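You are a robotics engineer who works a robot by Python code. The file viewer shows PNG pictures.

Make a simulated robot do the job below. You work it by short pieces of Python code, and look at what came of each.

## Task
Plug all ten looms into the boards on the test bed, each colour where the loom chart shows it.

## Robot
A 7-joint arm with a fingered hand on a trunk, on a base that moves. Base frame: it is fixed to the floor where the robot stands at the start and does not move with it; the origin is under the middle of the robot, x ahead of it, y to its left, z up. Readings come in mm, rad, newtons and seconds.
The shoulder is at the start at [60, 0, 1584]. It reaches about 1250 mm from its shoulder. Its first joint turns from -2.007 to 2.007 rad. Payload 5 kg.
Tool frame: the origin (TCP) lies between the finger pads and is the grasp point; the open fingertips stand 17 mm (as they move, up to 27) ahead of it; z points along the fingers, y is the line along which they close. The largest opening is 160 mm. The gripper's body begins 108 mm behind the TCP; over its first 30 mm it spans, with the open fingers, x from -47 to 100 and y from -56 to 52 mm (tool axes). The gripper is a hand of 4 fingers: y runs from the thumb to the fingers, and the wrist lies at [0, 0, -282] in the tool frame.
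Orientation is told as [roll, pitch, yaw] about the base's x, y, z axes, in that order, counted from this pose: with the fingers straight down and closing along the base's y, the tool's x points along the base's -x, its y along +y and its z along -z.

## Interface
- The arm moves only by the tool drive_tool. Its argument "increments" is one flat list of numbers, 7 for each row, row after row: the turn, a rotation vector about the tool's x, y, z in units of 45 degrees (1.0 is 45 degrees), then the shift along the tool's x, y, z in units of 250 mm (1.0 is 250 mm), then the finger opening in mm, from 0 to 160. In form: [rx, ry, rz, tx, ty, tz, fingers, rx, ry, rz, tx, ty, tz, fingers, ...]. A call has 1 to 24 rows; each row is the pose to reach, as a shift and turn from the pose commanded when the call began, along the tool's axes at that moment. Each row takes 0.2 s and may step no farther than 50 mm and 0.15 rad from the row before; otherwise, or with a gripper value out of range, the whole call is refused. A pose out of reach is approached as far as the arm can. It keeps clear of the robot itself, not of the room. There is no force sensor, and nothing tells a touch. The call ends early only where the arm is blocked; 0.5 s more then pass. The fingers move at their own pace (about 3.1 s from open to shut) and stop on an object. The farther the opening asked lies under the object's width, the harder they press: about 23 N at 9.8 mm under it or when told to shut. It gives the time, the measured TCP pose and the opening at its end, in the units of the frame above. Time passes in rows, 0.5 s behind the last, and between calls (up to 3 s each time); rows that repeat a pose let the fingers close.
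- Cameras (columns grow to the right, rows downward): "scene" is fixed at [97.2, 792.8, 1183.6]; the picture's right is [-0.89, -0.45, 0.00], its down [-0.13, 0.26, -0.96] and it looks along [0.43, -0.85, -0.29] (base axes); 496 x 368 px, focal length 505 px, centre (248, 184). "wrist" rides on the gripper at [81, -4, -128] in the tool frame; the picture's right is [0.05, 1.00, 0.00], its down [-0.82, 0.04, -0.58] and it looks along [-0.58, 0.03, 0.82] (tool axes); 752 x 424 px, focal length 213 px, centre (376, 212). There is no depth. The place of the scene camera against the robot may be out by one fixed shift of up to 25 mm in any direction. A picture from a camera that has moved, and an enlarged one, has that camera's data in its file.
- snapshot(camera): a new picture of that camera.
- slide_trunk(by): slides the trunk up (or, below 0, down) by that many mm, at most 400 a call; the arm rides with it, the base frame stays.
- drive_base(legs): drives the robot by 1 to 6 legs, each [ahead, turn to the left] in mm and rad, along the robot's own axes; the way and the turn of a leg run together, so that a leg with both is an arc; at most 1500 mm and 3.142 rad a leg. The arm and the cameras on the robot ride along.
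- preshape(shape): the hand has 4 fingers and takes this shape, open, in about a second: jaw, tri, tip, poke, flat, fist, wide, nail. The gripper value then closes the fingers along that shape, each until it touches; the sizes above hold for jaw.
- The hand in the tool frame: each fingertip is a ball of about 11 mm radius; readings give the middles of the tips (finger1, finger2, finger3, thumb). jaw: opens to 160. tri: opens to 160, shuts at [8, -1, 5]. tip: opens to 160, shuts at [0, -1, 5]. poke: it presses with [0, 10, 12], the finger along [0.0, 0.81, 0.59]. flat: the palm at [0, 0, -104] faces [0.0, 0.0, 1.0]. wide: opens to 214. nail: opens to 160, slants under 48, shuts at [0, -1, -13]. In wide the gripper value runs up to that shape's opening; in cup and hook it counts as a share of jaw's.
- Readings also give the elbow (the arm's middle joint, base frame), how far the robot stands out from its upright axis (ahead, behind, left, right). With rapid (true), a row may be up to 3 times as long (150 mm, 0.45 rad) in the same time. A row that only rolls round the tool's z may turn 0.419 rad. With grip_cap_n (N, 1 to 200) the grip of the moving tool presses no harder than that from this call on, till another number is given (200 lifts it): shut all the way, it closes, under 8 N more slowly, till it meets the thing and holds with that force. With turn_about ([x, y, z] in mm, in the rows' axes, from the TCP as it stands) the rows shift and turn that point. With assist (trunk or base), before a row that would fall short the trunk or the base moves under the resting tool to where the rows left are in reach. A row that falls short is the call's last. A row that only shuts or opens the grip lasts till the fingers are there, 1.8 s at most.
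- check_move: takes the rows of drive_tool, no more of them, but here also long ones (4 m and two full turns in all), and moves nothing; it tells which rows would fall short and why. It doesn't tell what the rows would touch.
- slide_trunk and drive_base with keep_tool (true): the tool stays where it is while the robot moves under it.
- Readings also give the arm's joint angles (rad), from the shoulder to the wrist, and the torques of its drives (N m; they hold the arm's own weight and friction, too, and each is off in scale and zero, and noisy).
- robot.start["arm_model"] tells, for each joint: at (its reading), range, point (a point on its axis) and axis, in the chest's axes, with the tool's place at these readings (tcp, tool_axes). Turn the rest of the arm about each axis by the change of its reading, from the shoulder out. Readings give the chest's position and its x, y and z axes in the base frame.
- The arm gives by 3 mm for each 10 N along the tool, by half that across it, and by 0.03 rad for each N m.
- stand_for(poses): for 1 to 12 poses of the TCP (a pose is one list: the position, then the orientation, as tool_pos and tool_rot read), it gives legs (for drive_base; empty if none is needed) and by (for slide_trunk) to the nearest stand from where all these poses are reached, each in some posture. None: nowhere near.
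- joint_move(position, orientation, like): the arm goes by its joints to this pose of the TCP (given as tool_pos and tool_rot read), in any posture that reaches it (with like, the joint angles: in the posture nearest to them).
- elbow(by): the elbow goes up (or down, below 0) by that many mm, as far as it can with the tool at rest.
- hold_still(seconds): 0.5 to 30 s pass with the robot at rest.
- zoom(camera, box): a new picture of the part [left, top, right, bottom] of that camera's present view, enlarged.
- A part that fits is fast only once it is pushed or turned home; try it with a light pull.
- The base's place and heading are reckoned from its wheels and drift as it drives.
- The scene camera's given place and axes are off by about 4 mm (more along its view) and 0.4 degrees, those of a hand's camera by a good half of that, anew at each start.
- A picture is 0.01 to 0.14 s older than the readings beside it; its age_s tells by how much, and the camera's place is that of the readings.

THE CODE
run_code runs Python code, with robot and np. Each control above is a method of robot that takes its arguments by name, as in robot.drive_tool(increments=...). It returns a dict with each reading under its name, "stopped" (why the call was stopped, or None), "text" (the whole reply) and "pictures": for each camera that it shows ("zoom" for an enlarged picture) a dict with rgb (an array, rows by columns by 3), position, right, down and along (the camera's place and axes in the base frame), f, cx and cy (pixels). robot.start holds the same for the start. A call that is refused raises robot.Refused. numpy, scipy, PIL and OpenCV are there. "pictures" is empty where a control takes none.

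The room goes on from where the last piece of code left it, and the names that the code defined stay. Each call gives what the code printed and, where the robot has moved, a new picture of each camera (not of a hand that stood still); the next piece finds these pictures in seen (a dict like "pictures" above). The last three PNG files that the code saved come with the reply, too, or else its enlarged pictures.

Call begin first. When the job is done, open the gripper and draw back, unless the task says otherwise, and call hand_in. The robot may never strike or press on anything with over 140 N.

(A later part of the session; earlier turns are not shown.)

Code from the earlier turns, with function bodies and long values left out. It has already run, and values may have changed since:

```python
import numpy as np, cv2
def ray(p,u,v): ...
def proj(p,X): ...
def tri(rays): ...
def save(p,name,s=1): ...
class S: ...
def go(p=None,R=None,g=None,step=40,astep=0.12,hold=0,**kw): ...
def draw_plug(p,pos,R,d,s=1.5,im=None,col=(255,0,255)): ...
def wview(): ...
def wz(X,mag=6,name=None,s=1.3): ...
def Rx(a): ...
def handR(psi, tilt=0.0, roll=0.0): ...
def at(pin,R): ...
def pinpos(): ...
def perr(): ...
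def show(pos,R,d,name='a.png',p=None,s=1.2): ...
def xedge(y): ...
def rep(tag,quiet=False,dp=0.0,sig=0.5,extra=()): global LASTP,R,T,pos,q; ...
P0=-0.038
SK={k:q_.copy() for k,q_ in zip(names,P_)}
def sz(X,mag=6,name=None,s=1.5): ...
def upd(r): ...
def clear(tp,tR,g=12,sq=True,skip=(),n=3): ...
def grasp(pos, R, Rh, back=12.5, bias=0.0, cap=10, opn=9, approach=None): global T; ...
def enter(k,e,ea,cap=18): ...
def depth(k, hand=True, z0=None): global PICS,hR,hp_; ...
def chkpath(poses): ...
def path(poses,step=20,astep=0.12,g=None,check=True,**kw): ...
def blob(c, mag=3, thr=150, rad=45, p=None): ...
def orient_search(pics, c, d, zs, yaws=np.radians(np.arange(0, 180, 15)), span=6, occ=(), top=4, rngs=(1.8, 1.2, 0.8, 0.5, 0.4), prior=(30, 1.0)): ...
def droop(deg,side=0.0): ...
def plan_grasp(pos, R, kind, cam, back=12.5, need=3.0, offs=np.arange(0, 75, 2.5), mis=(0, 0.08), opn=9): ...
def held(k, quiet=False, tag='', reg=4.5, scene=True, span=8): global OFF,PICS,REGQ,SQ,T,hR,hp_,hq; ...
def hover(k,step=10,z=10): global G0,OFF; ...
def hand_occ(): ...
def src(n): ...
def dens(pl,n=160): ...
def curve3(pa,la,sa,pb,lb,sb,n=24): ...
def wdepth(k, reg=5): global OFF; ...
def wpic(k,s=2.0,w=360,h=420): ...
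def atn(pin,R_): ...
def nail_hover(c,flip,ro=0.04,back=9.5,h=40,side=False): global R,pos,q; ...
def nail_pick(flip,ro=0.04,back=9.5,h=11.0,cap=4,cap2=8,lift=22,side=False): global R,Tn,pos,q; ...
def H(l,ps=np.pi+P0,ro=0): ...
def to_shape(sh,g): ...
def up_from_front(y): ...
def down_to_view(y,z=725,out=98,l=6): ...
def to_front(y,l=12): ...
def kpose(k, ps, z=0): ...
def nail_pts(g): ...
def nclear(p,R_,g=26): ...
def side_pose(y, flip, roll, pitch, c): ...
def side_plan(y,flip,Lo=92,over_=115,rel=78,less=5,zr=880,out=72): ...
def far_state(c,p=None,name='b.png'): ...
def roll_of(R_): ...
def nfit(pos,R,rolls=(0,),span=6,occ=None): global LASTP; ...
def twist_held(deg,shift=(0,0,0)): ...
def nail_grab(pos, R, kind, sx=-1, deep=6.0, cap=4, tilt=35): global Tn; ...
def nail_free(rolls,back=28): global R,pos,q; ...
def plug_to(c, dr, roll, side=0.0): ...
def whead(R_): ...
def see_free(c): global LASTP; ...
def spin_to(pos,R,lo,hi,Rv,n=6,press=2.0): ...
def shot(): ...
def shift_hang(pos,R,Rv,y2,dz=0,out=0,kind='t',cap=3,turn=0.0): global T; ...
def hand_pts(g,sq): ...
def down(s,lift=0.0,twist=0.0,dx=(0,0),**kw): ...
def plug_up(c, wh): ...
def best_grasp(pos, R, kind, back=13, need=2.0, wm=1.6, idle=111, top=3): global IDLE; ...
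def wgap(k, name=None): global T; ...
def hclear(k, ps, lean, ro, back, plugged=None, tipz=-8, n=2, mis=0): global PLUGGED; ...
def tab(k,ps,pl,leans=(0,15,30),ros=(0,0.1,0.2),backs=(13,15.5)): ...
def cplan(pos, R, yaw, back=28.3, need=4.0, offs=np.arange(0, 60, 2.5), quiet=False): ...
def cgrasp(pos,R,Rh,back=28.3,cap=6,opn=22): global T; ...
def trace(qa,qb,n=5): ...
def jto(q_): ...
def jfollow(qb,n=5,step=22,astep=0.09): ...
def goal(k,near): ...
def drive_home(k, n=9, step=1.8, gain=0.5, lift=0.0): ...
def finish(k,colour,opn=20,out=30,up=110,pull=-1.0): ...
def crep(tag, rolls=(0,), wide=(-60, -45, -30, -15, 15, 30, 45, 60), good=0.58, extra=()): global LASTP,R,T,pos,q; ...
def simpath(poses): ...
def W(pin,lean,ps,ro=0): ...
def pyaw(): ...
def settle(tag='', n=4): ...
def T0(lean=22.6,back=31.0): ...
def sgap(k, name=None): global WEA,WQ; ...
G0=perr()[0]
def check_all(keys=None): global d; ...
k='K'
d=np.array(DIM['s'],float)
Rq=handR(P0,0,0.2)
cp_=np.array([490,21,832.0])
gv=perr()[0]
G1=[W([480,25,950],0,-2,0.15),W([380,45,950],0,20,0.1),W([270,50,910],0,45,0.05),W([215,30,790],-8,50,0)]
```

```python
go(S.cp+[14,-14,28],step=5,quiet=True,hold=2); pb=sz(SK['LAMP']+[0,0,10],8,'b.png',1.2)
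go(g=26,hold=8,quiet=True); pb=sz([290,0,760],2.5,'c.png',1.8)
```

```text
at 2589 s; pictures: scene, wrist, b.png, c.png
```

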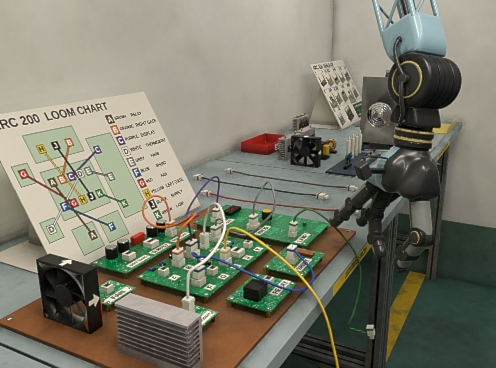

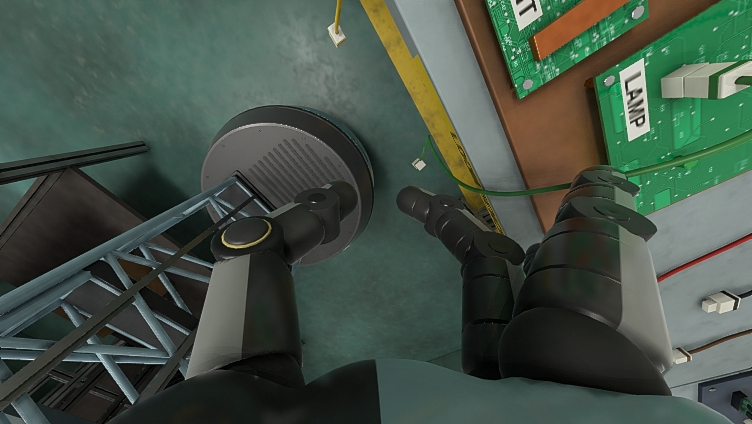

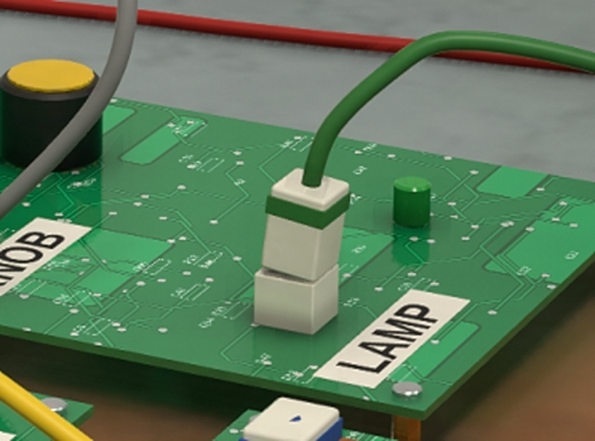

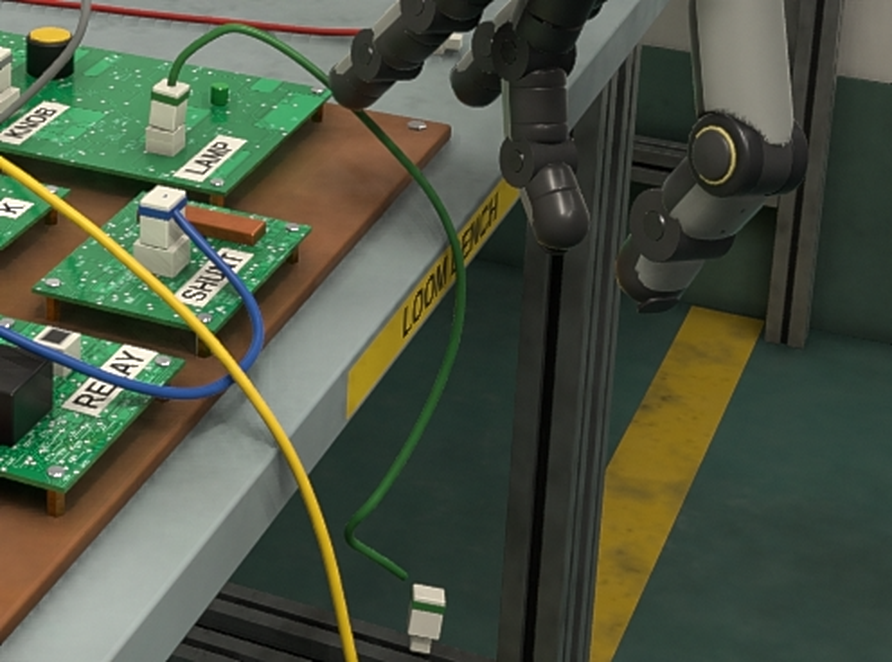

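```python
path([W([225,20,900],-4,40),W([330,10,1050],0,10)],step=15,astep=0.07)
pb=sz([290,0,720],3,'b.png',2)
go(g=d[0]+10,quiet=True)
y=-10; to_front(y); print(S.r['joint angles'])
path([W([xedge(y)-60,y,900],10,178),W([xedge(y)-115,y,790],14,178),W([xedge(y)-110,y,700],18,178)],step=20); go(hold=3,quiet=True); print(S.r['joint angles'])
pa=wz([xedge(y)-20,y,650],2.2,'a.png',1.6); pb=sz([290,0,660],5,'c.png',2)
```

```text
want [-0.42  0.61 -0.5   2.28 -1.91 -0.28  0.44]
joint move None [0.2  0.06 0.57] [-0.452, 0.613, -0.501, 2.285, -1.881, -0.278, 0.417]
resync [0.2  0.06 0.57] [-3.13 -4.39 -0.72]
[-0.452, 0.613, -0.501, 2.285, -1.881, -0.278, 0.417]
[-0.649, 1.639, -0.346, 2.354, -0.171, -1.101, -0.757]
at 2610 s; pictures: scene, wrist, b.png, a.png, c.png
```

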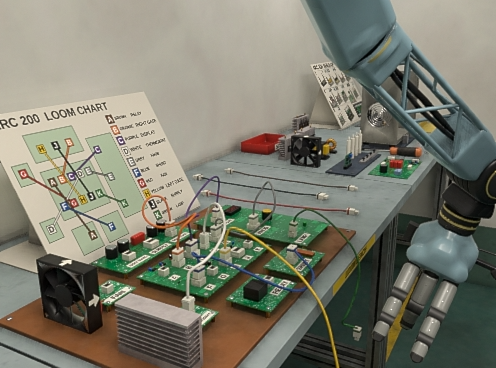

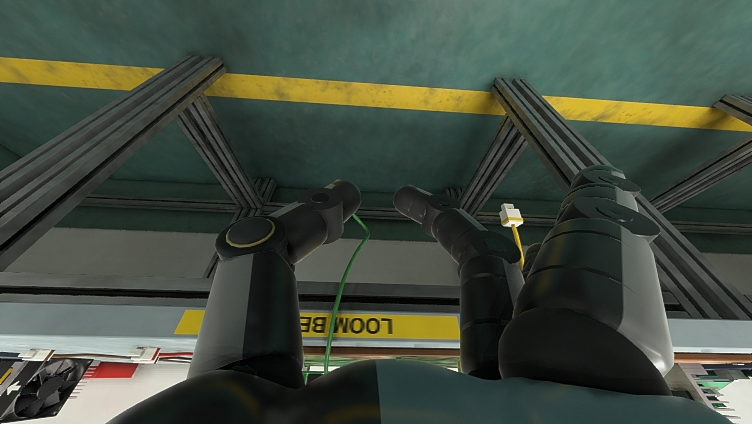

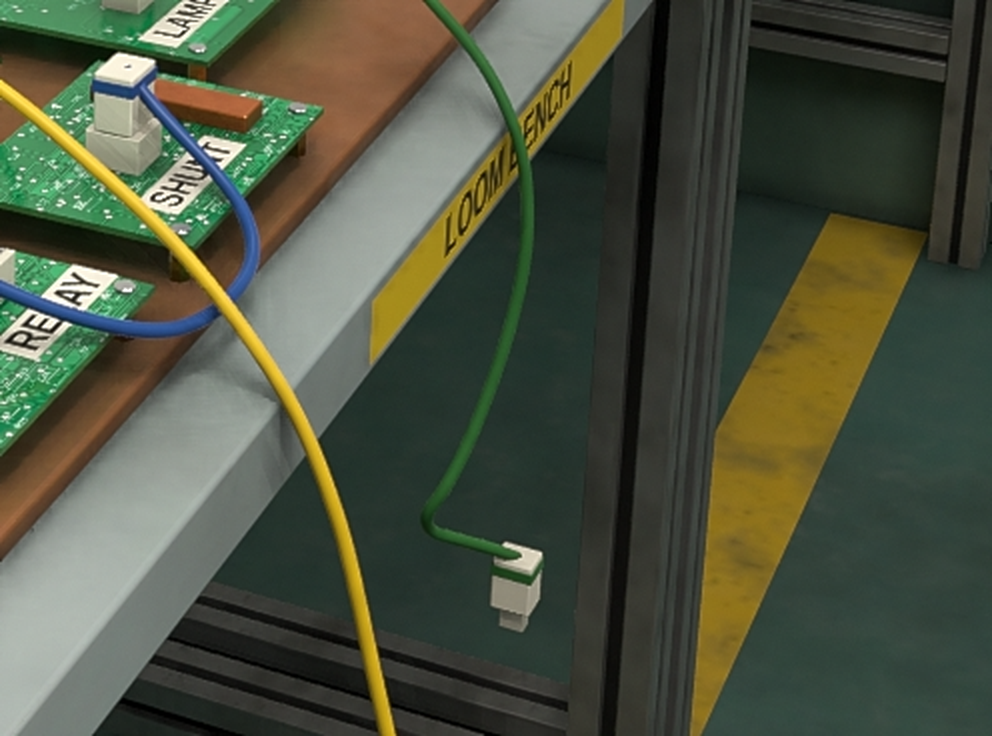

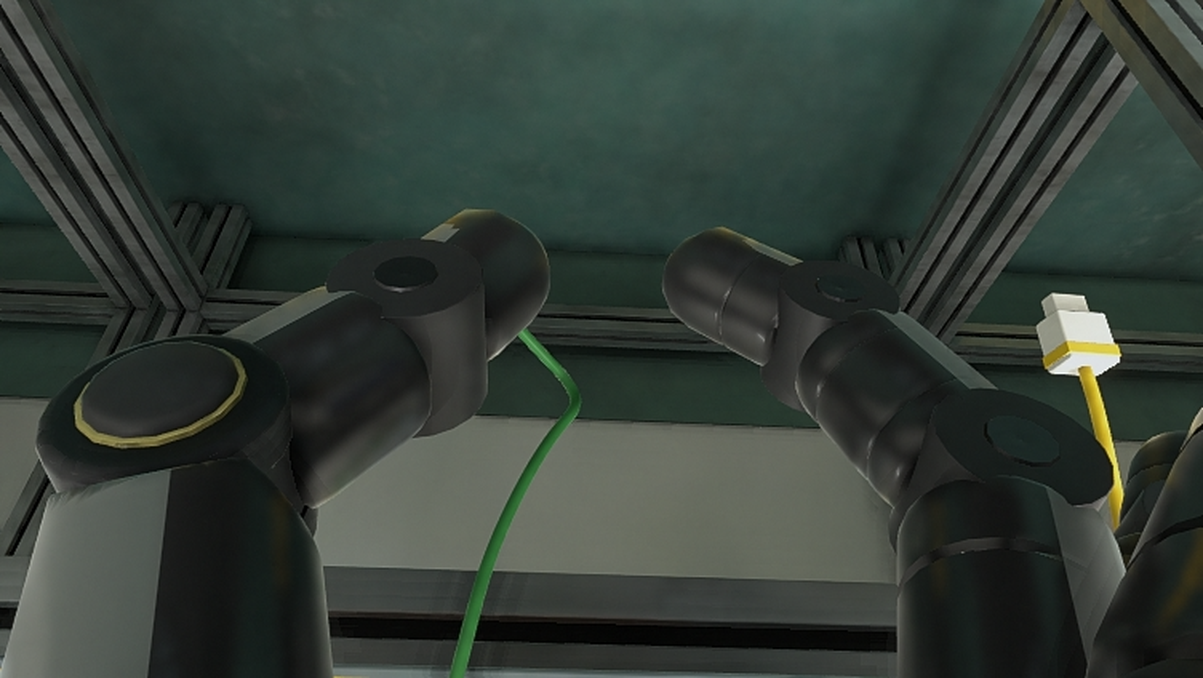

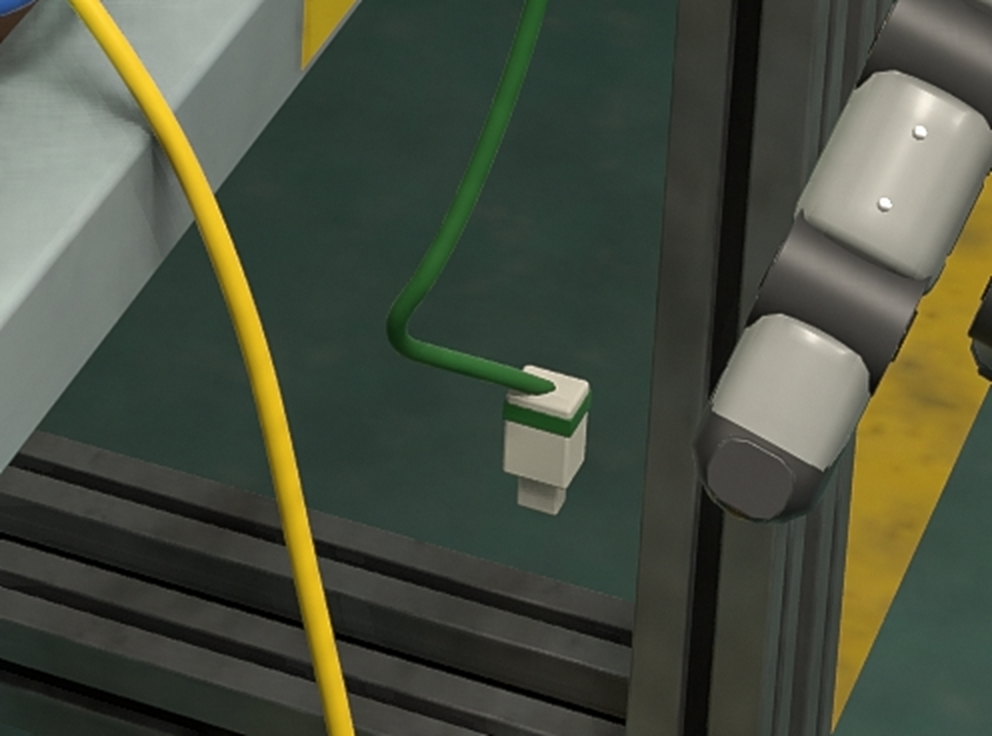

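```python
rs=ray(pb,545/2,435/2); X0=rs[0]+rs[1]*((-42-rs[0][1])/rs[1][1]); print(X0)
path([W([228,-42,690],18,178)],step=10); go(hold=2,quiet=True)
pa=wz(X0,4,'a.png',1.4); X=blob(X0,3,120,45); print(X)
if X is not None:
    X,er=tri([rs,ray(wview(),*proj(wview(),X))]); print(X,er)
    LASTP=wz(X,6); ps_=sz(X,6); r=orient_search([LASTP,ps_],X,d,[droop(90)],np.radians([0,25,-25,50,-50,90]),6,hand_occ(),prior=(25,1.0)); pos,R,q=r[0],r[1],r[3]
    print(pos,R[:,2],'roll %.0f q %.2f'%(roll_of(R),q),'out',xedge(pos[1])-pos[0]); show(pos,R,d); save(draw_plug(ps_,pos,R,d,1.5),'b.png')
```

```text
[290.02 -42.   621.45]
[289.38 -50.71 620.49]
[292.46 -50.61 616.55] [0.8005174360832309, 0.8005174360831104]
[291.85 -50.71 611.47] [ 0.03 -0.01 -1.  ] roll 93 q 0.52 out 10.668771111033209
at 2612 s; pictures: scene, wrist, a.png, b.png
```

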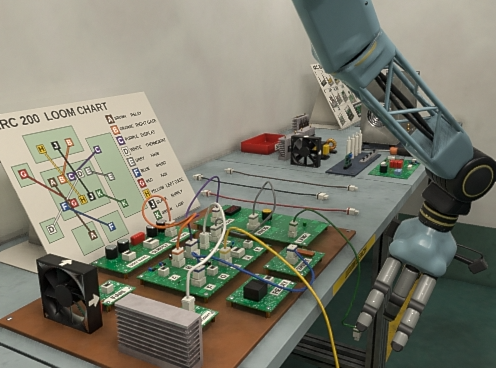

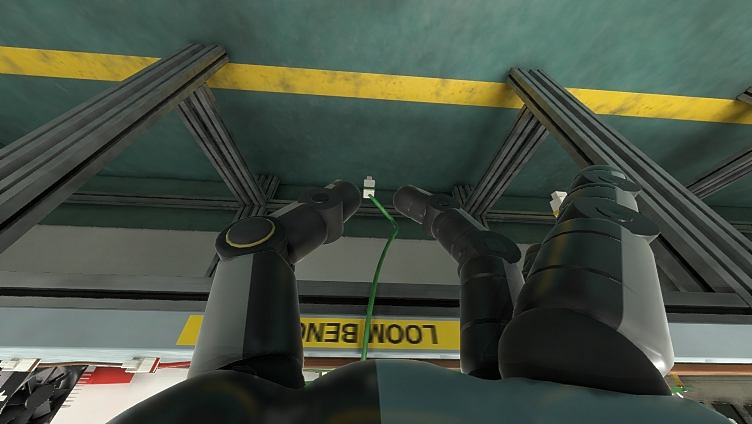

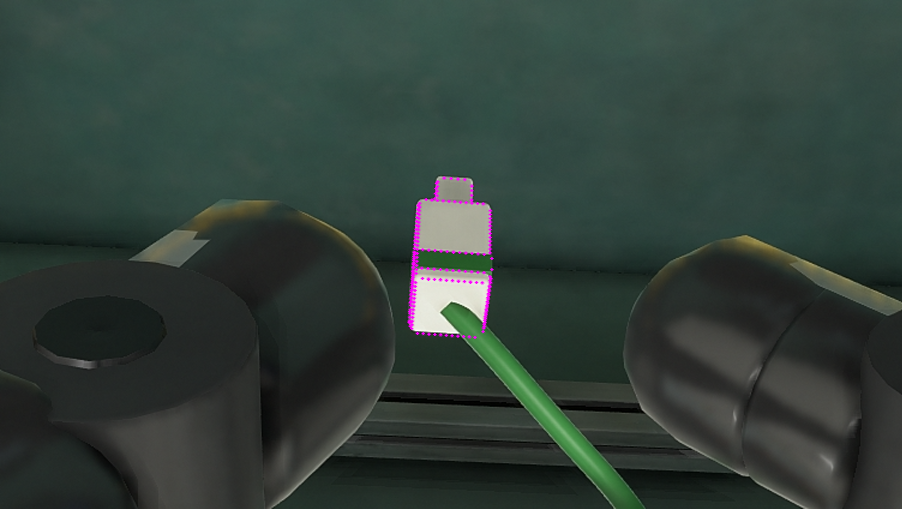

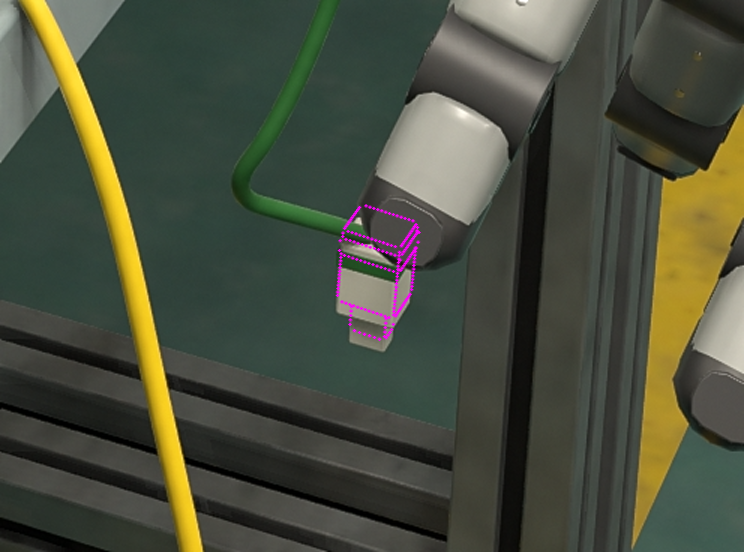

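```python
pos,R,q=nfit(pos,R,span=5,occ=hand_occ())
for ps in (90,-90,0,180): tab('K',ps,[],leans=(10,20,30),ros=(0,0.1,0.2),backs=(13.5,))
Rg=plan_grasp(pos,R,'t',-1,back=13.5,mis=(0,0.1))
for ps in (90,-90): print(ps,[(m,hclear('K',ps,20,0.1,13.5,mis=m,n=1)) for m in (-12,-6,6,12)])
```

```text
plug [287.72 -50.49 615.56] nose [ 0.04 -0.   -1.  ] roll 91 q 0.79
K 90 []
   back 13.5 lean 10 [(-1.7, 'idle+30', 'parts2'), (3.4, 'f2nail', 'parts1'), (4.3, 'f2nail', 'parts1')]
   back 13.5 lean 20 [(-6.7, 'idle+30', 'parts2'), (2.8, 'idle+30', 'parts2'), (4.3, 'f2nail', 'parts1')]
   back 13.5 lean 30 [(-11.5, 'idle+30', 'parts2'), (-1.9, 'idle+30', 'parts2'), (4.5, 'idle+30', 'Dplug')]
K -90 []
   back 13.5 lean 10 [(-9.8, 'idle-30', 'SHUNTplug'), (-0.9, 'idle-30', 'SHUNTplug'), (-1.9, 'thnail', 'parts1')]
   back 13.5 lean 20 [(-5.4, 'idle-30', 'SHUNTplug'), (-0.3, 'thnail', 'parts1'), (-2.2, 'thnail', 'parts1')]
   back 13.5 lean 30 [(-7.6, 'idle+30', 'bar'), (-1.4, 'thnail', 'parts1'), (-1.9, 'thnail', 'parts1')]
K 0 []
   back 13.5 lean 10 [(-14.1, 'idle+30', 'KNOBplug'), (-11.5, 'idle+30', 'KNOBplug'), (-2.2, 'idle+30', 'KNOBplug')]
   back 13.5 lean 20 [(-15.1, 'idle+30', 'KNOBplug'), (-12.7, 'idle+30', 'KNOBplug'), (-7.2, 'idle+30', 'KNOBplug')]
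   back 13.5 lean 30 [(-16.3, 'idle+30', 'KNOBplug'), (-13.0, 'idle+30', 'KNOBplug'), (-9.2, 'idle+30', 'KNOBplug')]
K 180 []
   back 13.5 lean 10 [(7.8, 'idle+30', 'main'), (8.3, 'thnail', 'main'), (6.3, 'thnail', 'main')]
   back 13.5 lean 20 [(2.8, 'idle+30', 'main'), (8.0, 'thnail', 'main'), (6.0, 'thnail', 'main')]
   back 13.5 lean 30 [(-2.0, 'idle+30', 'main'), (7.6, 'idle+30', 'main'), (6.0, 'thnail', 'main')]
plan: off 15.0 mis 0 (3.7, 'idle-30', 'bench') heading 177 z [ 0.3  -0.02 -0.95]
90 [(-12, [(2.8, 'idle+30', 'parts2')]), (-6, [(2.8, 'idle+30', 'parts2')]), (6, [(-0.0, 'idle+30', 'Dplug')]), (12, [(-3.2, 'idle+30', 'Dplug')])]
-90 [(-12, [(0.8, 'thnail', 'parts1')]), (-6, [(-0.1, 'thnail', 'parts1')]), (6, [(-1.5, 'thnail', 'parts1')]), (12, [(-1.5, 'thnail', 'parts1')])]
at 2612 s; pictures: 3454_zoom.png
```

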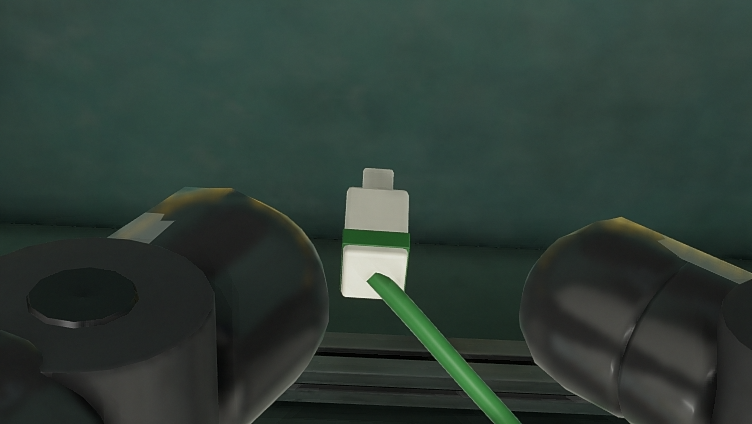

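```python
Rg=plan_grasp(pos,R,'t',-1,back=14,mis=(0,),offs=[16,18,20],need=2.5)@Rx(-0.1)
print(clear(at(pos-14*R[:,2],Rg),Rg,21,False,n=2))
grasp(pos,R,Rg,back=14,cap=3,opn=10); show(pos,R,d)
```

```text
plan: off 16 mis 0 (5.3, 'idle-30', 'bench') heading 177 z [ 0.31 -0.02 -0.95]
[(5.4, 'idle-30', 'bench'), (14.1, 'idle-30', 'beam')]
clear [(5.4, 'idle-30', 'bench'), (14.1, 'idle-30', 'beam')] [(5.5, 'idle-30', 'bench'), (14.8, 'idle-30', 'beam')]
plug [289.94 -51.53 613.87] nose [ 0.03  0.   -1.  ] width [ 1.   -0.07  0.03] q 0.77
around [  0.16   0.57 -14.47] 0.77
closed g 5.0 pin [ -0.57   0.74 -14.36] piv 73.3 wdir [-0.96 -0.05  0.28] q 0.84 idle [111.9  -4.9] [110.6  -4.6]
at 2618 s; pictures: scene, wrist, a.png
```

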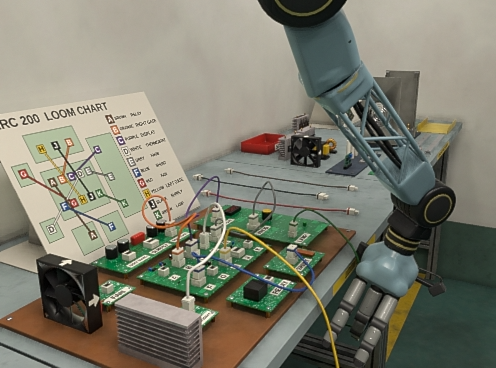

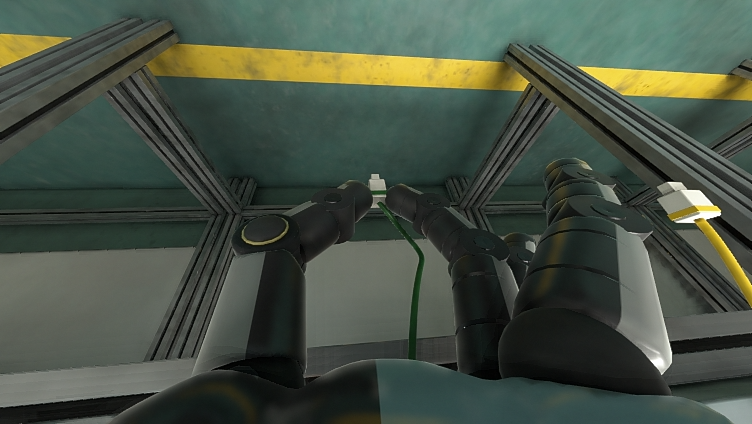

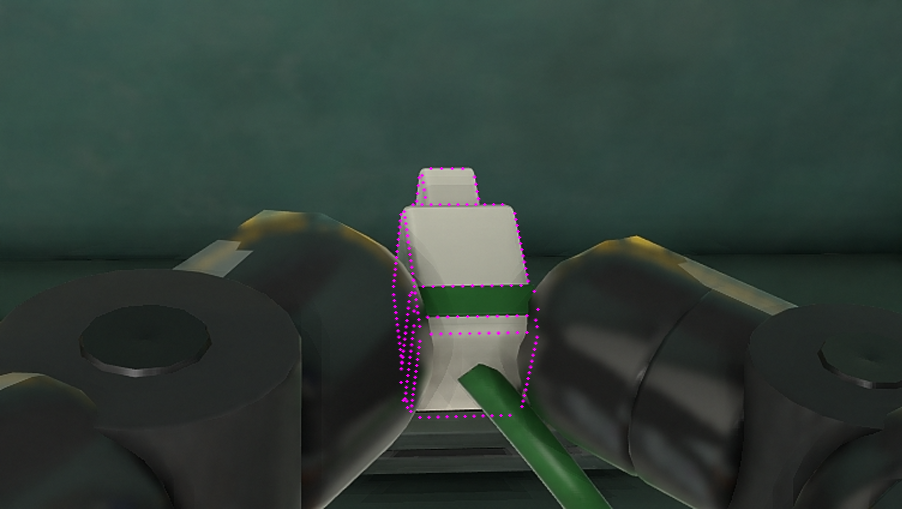

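```python
go(S.cp+[-22,-4,8],step=5,quiet=True); go(g=0,hold=4,grip_cap_n=11,quiet=True); rep('cap11',sig=1.0); RhG=goal(k,90)
G2=[W([252,-55,720],16,180,0.05),W([255,-50,810],14,180,0.05),W([290,-30,910],14,172,0.05),W([370,30,965],14,130,0.05),(at([470,47,965],RhG),RhG)]
simpath(G2+[(at([478,47,826],RhG),RhG)]); print(chkpath(G2+[(at([478,47,826],RhG),RhG)])[:200]); print([clear(p_,R_,6,True,n=1) for p_,R_ in G2[:2]])
path(G2,step=14,astep=0.07); rep('above'); print(S.r['joint angles']); RhG=goal(k,90)
show(pos,R,d); pb=sz([470,50,890],2.4,'b.png',2)
```

```text
cap11 g 5.9 pin [ -0.44   0.78 -13.98] piv 73.3 wdir [-0.96 -0.04  0.28] q 0.82 idle [95.7  3.8] [97.3  4.6]
heading 90 z [ 0.1  -0.29 -0.95] [(3.3, 'idle+30', 'Dplug'), (4.0, 'f2nail', 'parts1'), (5.6, 'idle+30', 'parts2')]
   [252. -55. 720.] [-0.47  1.56 -0.49  2.3  -0.45 -1.06 -0.74] 
   [255. -50. 810.] [-0.46  1.34 -0.54  2.44 -0.6  -0.97 -0.75] 
   [290. -30. 910.] [-0.49  1.03 -0.57  2.51 -0.71 -0.72 -0.58] 
   [370.  30. 965.] [-0.56  0.8  -0.42  2.34 -0.77 -0.14  0.35] 
   [470.  47. 965.] [-0.45  0.85 -0.26  2.02 -0.4   0.29  0.66] 
   [478.  47. 826.] [-0.46  1.13 -0.27  1.88 -0.41  0.15  0.75] 
every row is in reach
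fingertips at the last pose, as now bent (base frame): [[569.0, 82.0, 829.0], [488.0, 52.0, 827.0], [569.0, 24.0, 846.0], [458.0, 52.0, 826.0]]
[[(14.3, 'idle-30', 'bench')], [(35.8, 'idle-30', 'bench')]]
above g 5.9 pin [ -0.5    0.8  -13.96] piv 73.2 wdir [-0.96 -0.03  0.29] q 0.80 idle [94.9  4.3] [95.4  4.9]
[-0.513, 0.871, -0.312, 2.012, -0.23, 0.272, 0.506]
heading 90 z [ 0.09 -0.29 -0.95] [(2.9, 'idle+30', 'Dplug'), (4.0, 'f2nail', 'parts1'), (4.5, 'idle+30', 'parts2')]
at 2630 s; pictures: scene, wrist, a.png, b.png
```

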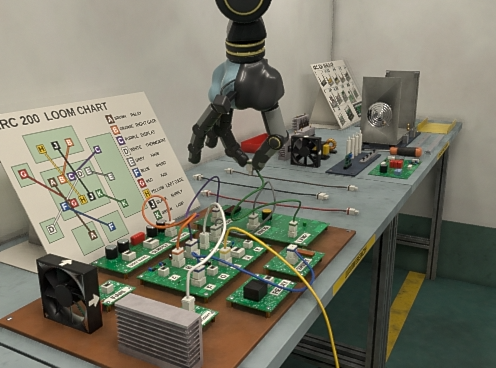

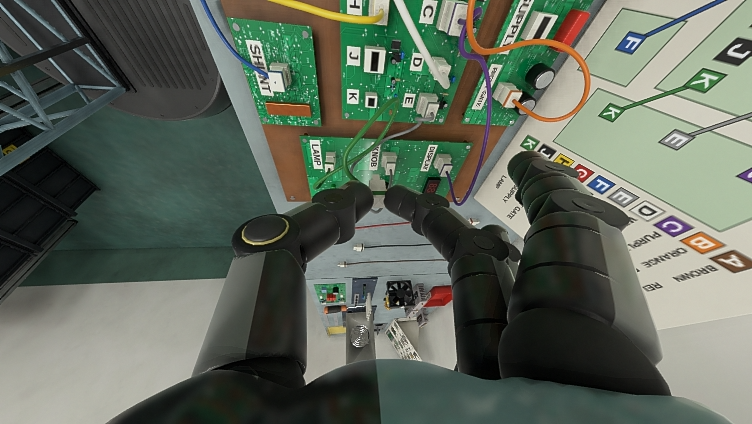

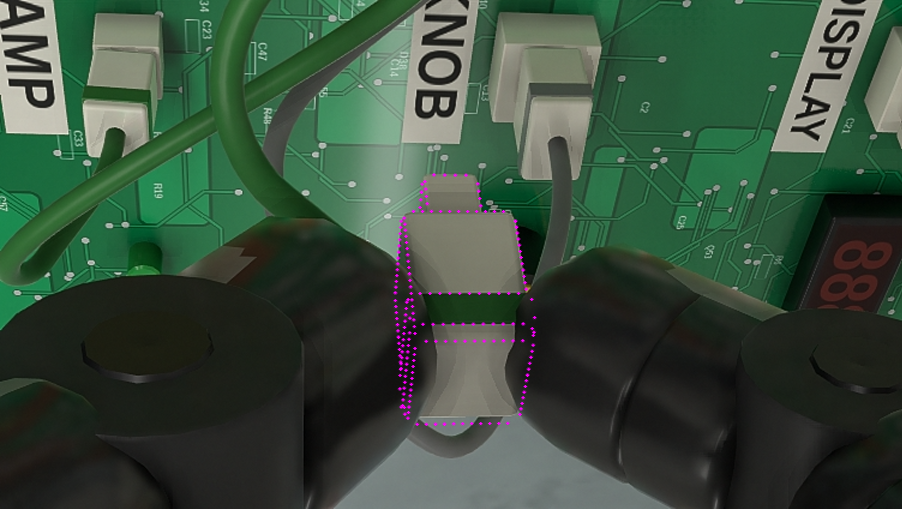

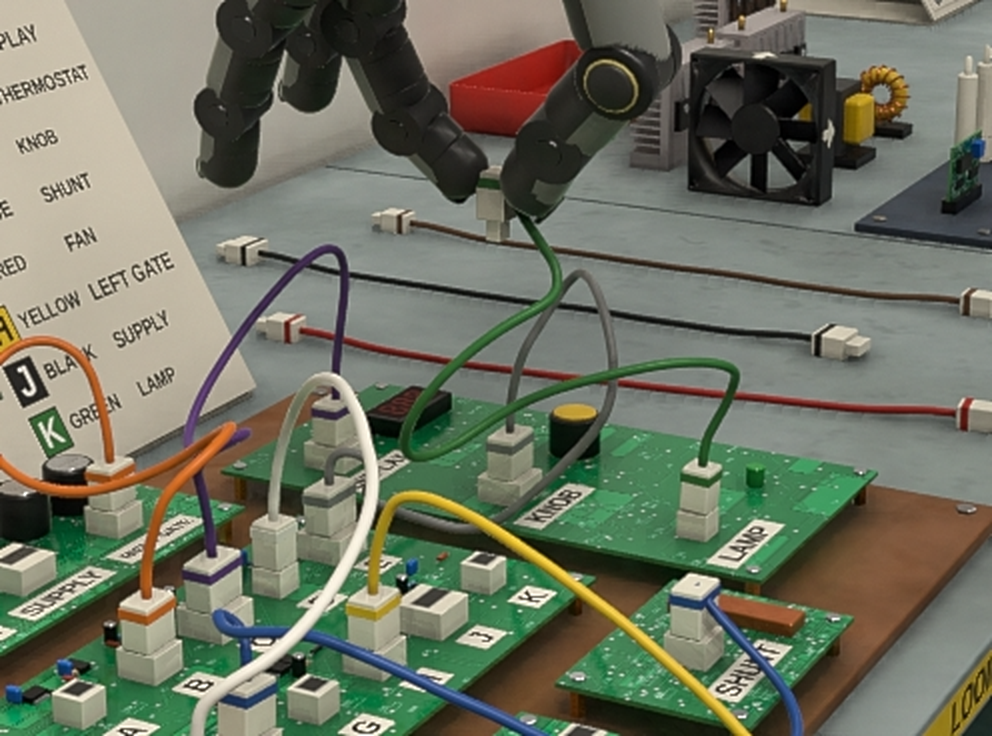

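```python
path([(at([472,47,895],RhG),RhG)],step=8); rep('895')
pa=wz([478,47,830],2.2,'a.png',1.6); pb=sz([475,50,850],3.2,'b.png',2.2)
```

```text
895 g 5.9 pin [ -0.5    0.59 -14.12] piv 73.2 wdir [-0.96 -0.04  0.29] q 0.74 idle [94.9  4.3] [95.4  4.9]
at 2633 s; pictures: scene, wrist, a.png, b.png
```

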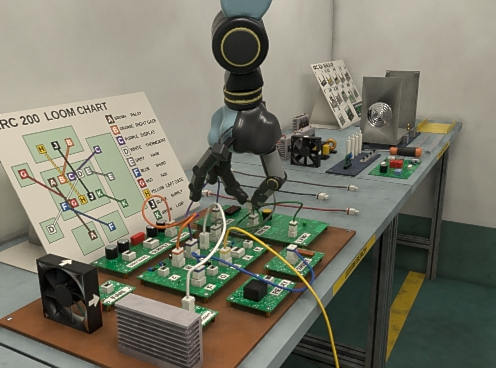

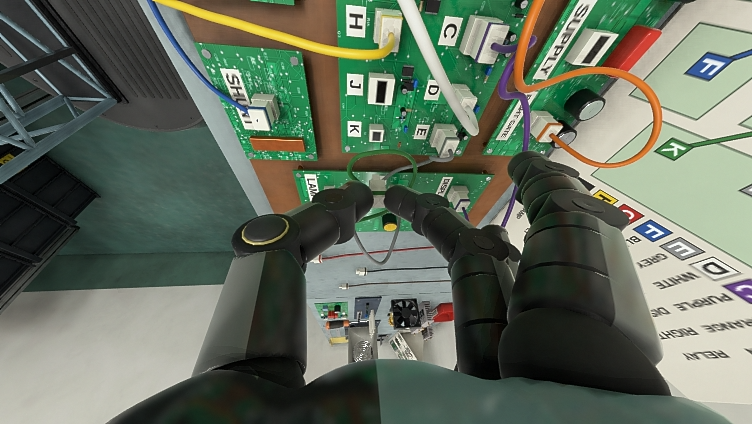

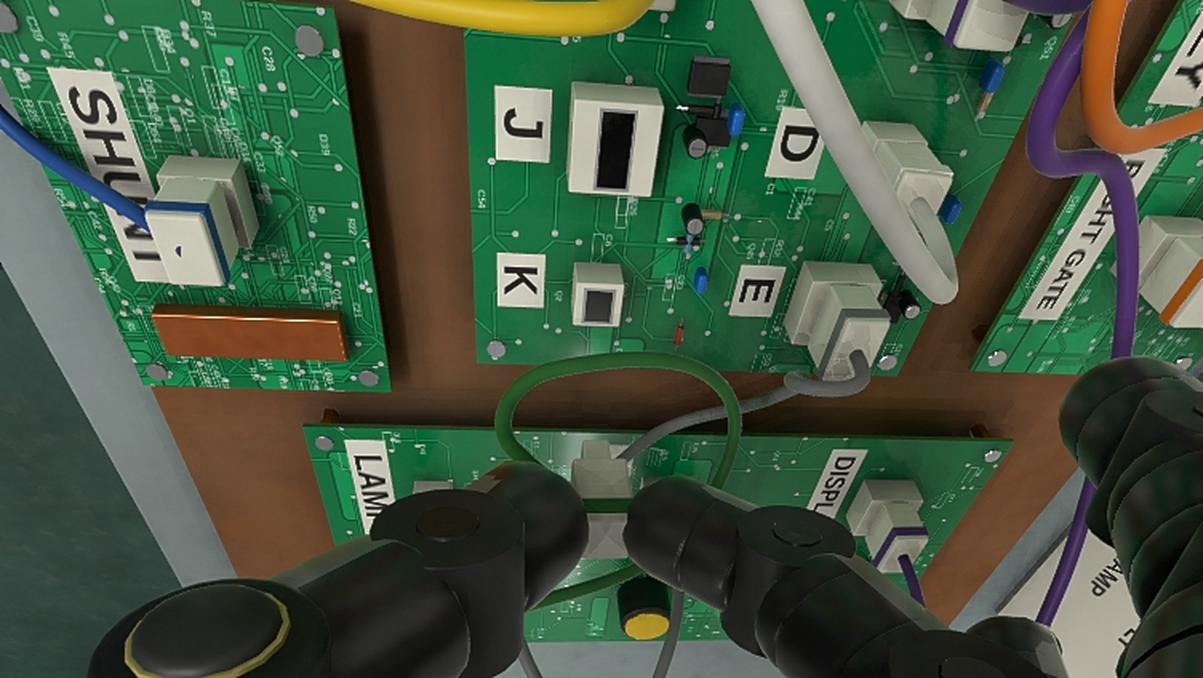

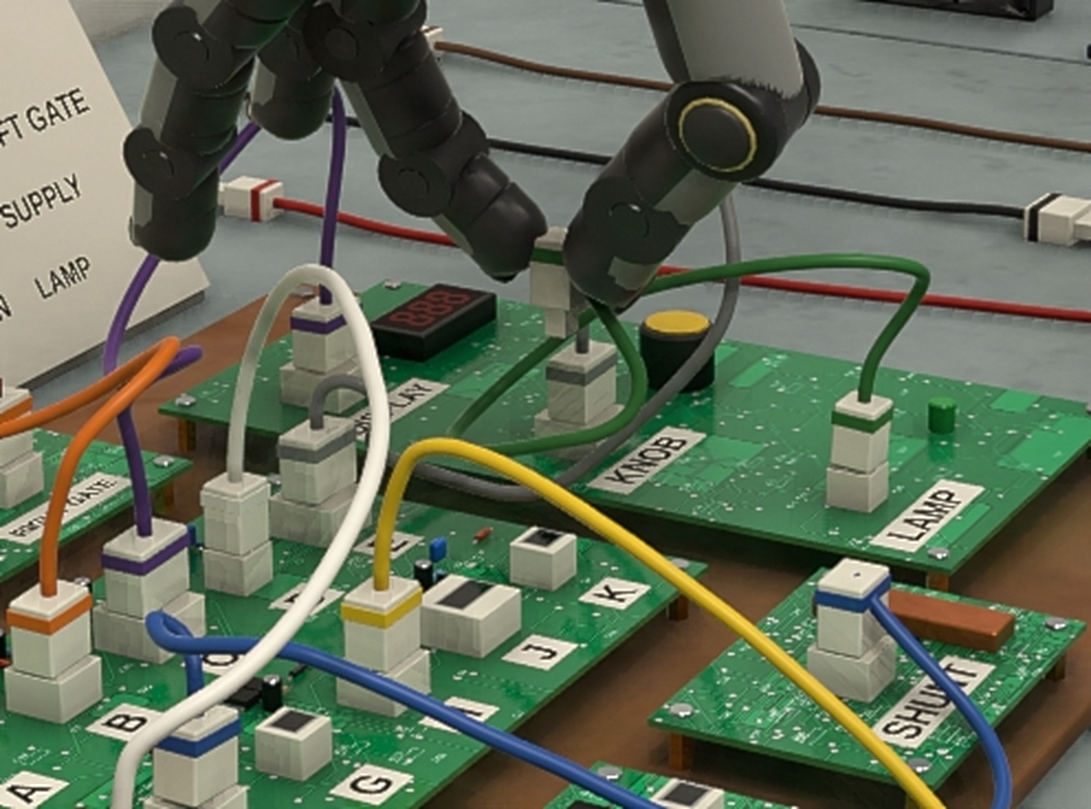

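```python
Gk=[(at([472,18,885],RhG),RhG),(at([475,18,850],RhG),RhG)]
print([clear(p_,R_,6,True,n=2) for p_,R_ in Gk]); path(Gk,step=6)
pb=sz([475,50,840],4,'c.png',1.8)
path([(at([478,47,848],RhG),RhG)],step=4); rep('over')
pa=wz([478,47,825],3.5,'a.png',1.4); pb=sz([475,50,840],4,'b.png',1.8)
```

```text
[[(46.5, 'idle+30', 'Eplug'), (54.2, 'idle+30', 'Dplug')], [(16.7, 'idle+30', 'Eplug'), (29.0, 'idle+30', 'parts2')]]
over g 5.9 pin [ -0.54   0.64 -14.1 ] piv 73.2 wdir [-0.96 -0.03  0.29] q 0.77 idle [94.9  4.3] [95.4  4.9]
at 2638 s; pictures: scene, wrist, c.png, a.png, b.png
```

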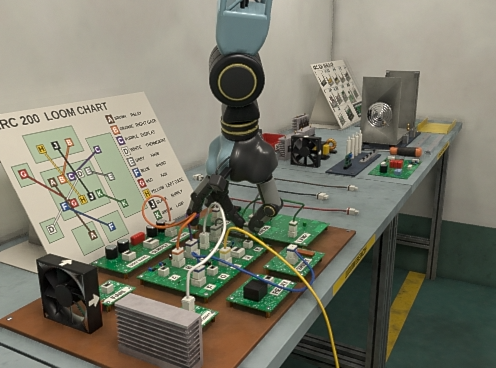

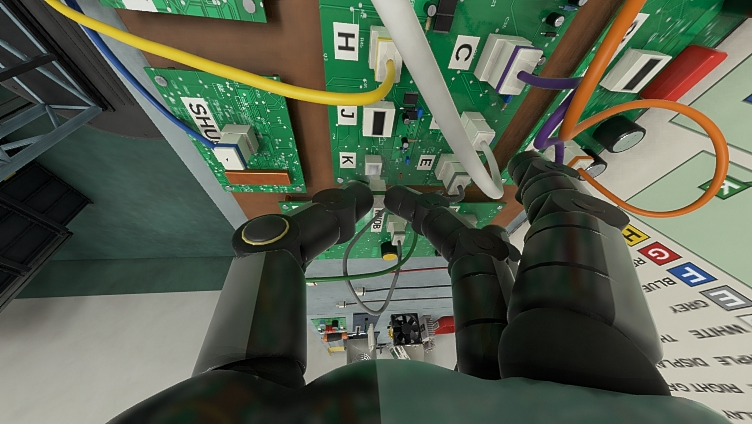

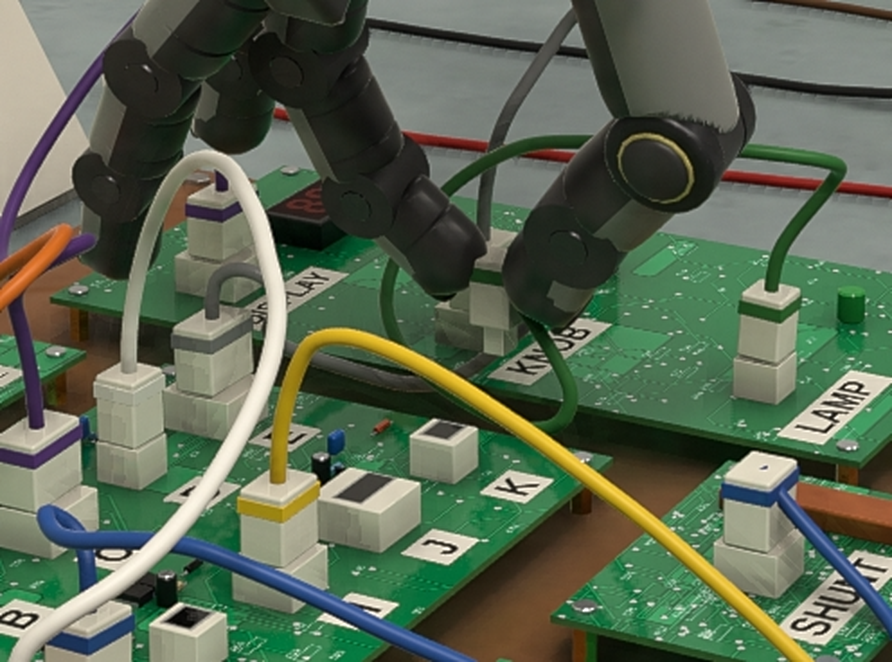

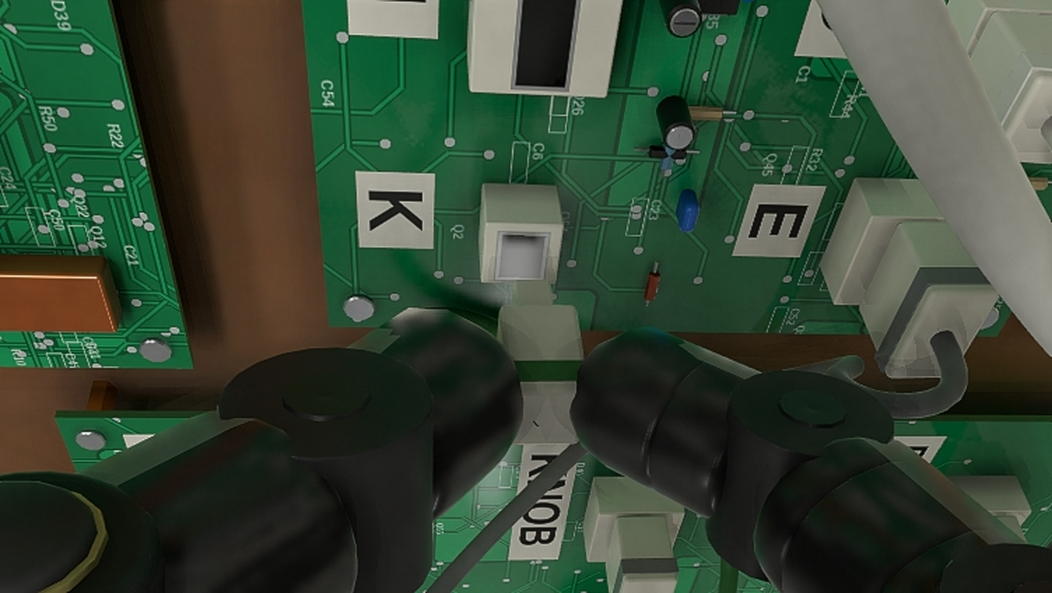

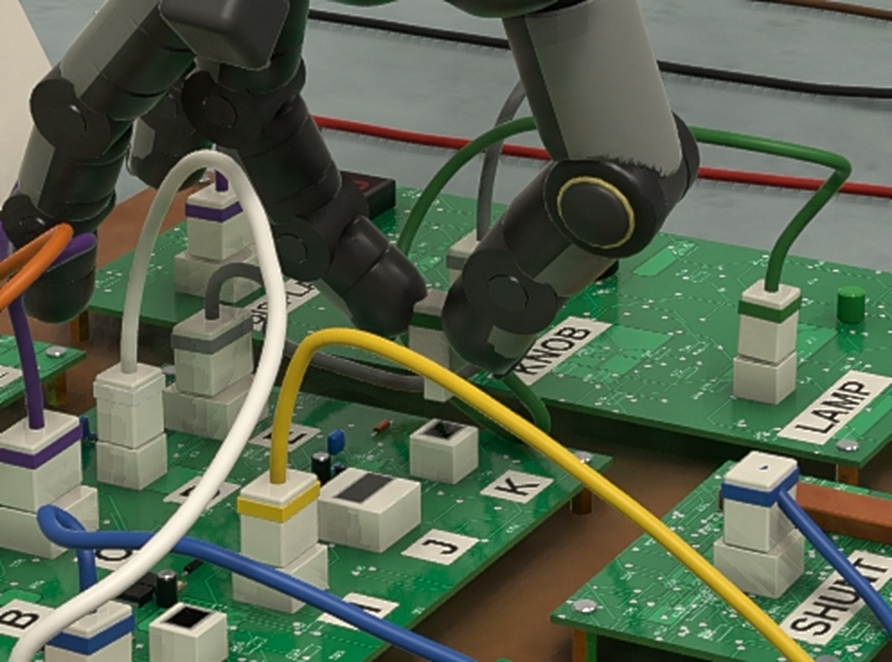

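```python
e,ea=hover(k,step=4,z=8)
e,ea=enter(k,e,ea,cap=15)
save(draw_plug(PICS[0],hp_,hR,d,1.2),'a.png'); save(draw_plug(PICS[1],hp_,hR,d,1.5),'b.png'); print(perr()[0]-G0)
```

```text
clear when home [(3.0, 'idle+30', 'Dplug'), (4.1, 'f2nail', 'parts1'), (4.8, 'idle+30', 'parts2')]
 tip [-0.64 -1.9   3.27] ang [0.1 0.1 0. ] q 0.73 reg 23 11 dq 1.44 pin [ -0.56   0.64 -14.09] piv 73 OFF [0.7  1.92 4.74] g 5.9
 tip [0.09 0.58 4.79] ang [-0.1 -0.1  0.1] q 0.76 reg 14 10 dq 1.36 pin [ -0.55   0.66 -14.08] piv 73 OFF [0.61 1.34 4.47] g 5.9
 tip [-0.07 -1.    1.42] ang [ 0.1 -0.2  0.1] q 0.71 reg 17 11 dq 1.34 pin [ -0.69   0.61 -14.01] piv 73 OFF [0.94 2.32 4.62] g 5.8
 tip [0.33 0.96 1.48] ang [-0.  -0.2  0.2] q 0.68 reg 9 12 dq 1.22 pin [ -0.66   0.66 -13.98] piv 73 OFF [0.57 1.1  4.67] g 5.8
[ 0.27 -0.79 -0.87]
at 2640 s; pictures: scene, wrist, a.png, b.png
```

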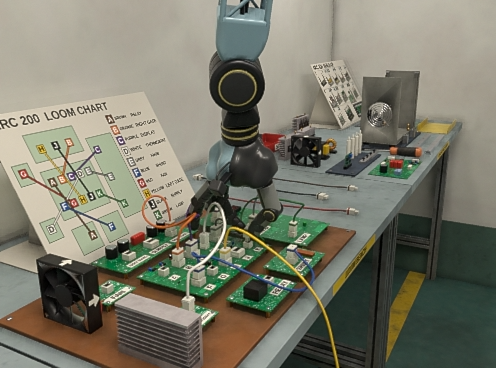

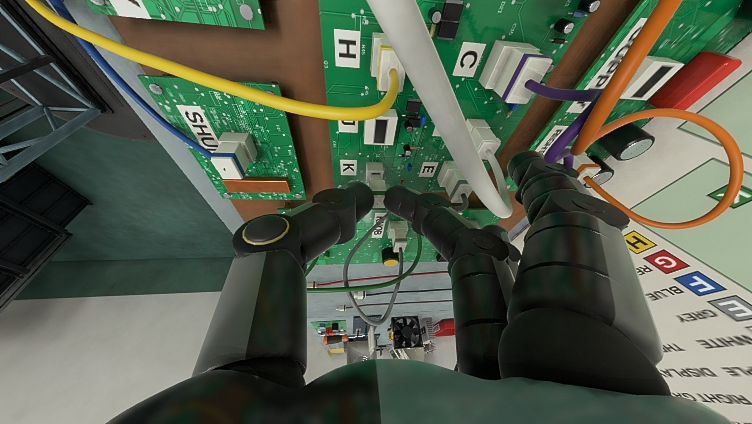

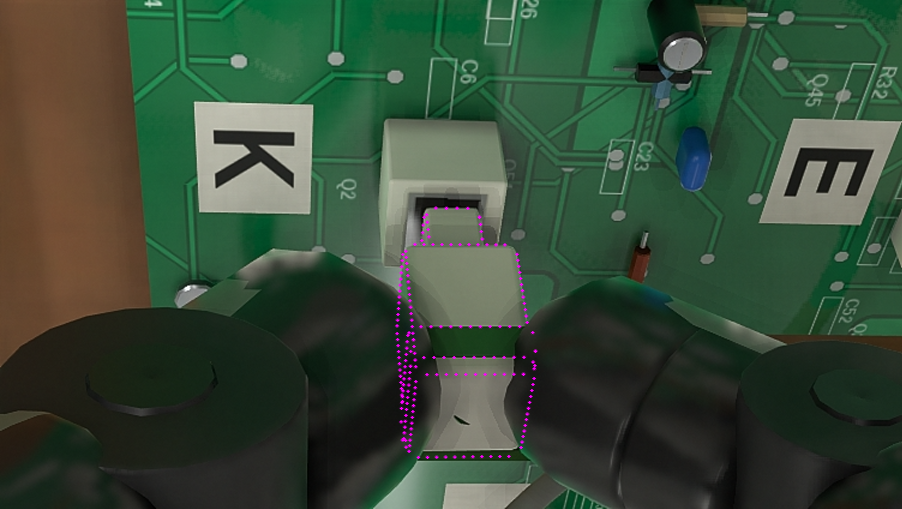

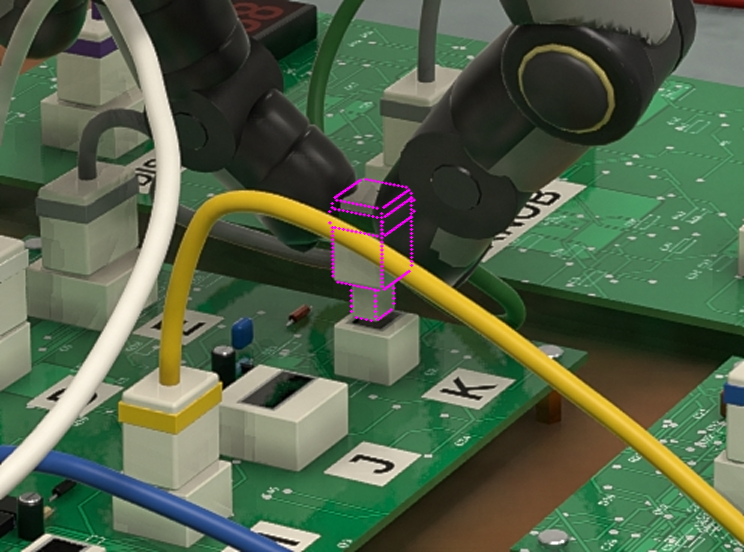

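```python
G0=perr()[0]; print(G0)
down(0.8,dx=(-0.25,-0.7)); down(2.7); z=wgap(k); print(depth(k))
down(1.8,lift=0.04); z=wgap(k,'a.png'); print(depth(k)); pb=sz(SK[k]+[0,0,10],6,'b.png',1.5)
```

```text
[-1.03  0.45 -2.4 ]
  tip -0.4 cc 0.61 q 0.71 ang [-1.1 -0.5  0.6] pin [ -0.77   0.72 -13.62] give [-0.82  0.4   1.6 ] g 5.8
(np.float64(-2.5), np.float64(1.24))
  tip -1.9 cc 0.59 q 0.72 ang [-1.1 -1.6  0.4] pin [ -0.66   0.64 -13.63] give [-1.11  2.    2.22] g 5.8
(np.float64(-2.25), np.float64(1.2))
at 2642 s; pictures: scene, wrist, a.png, b.png
```

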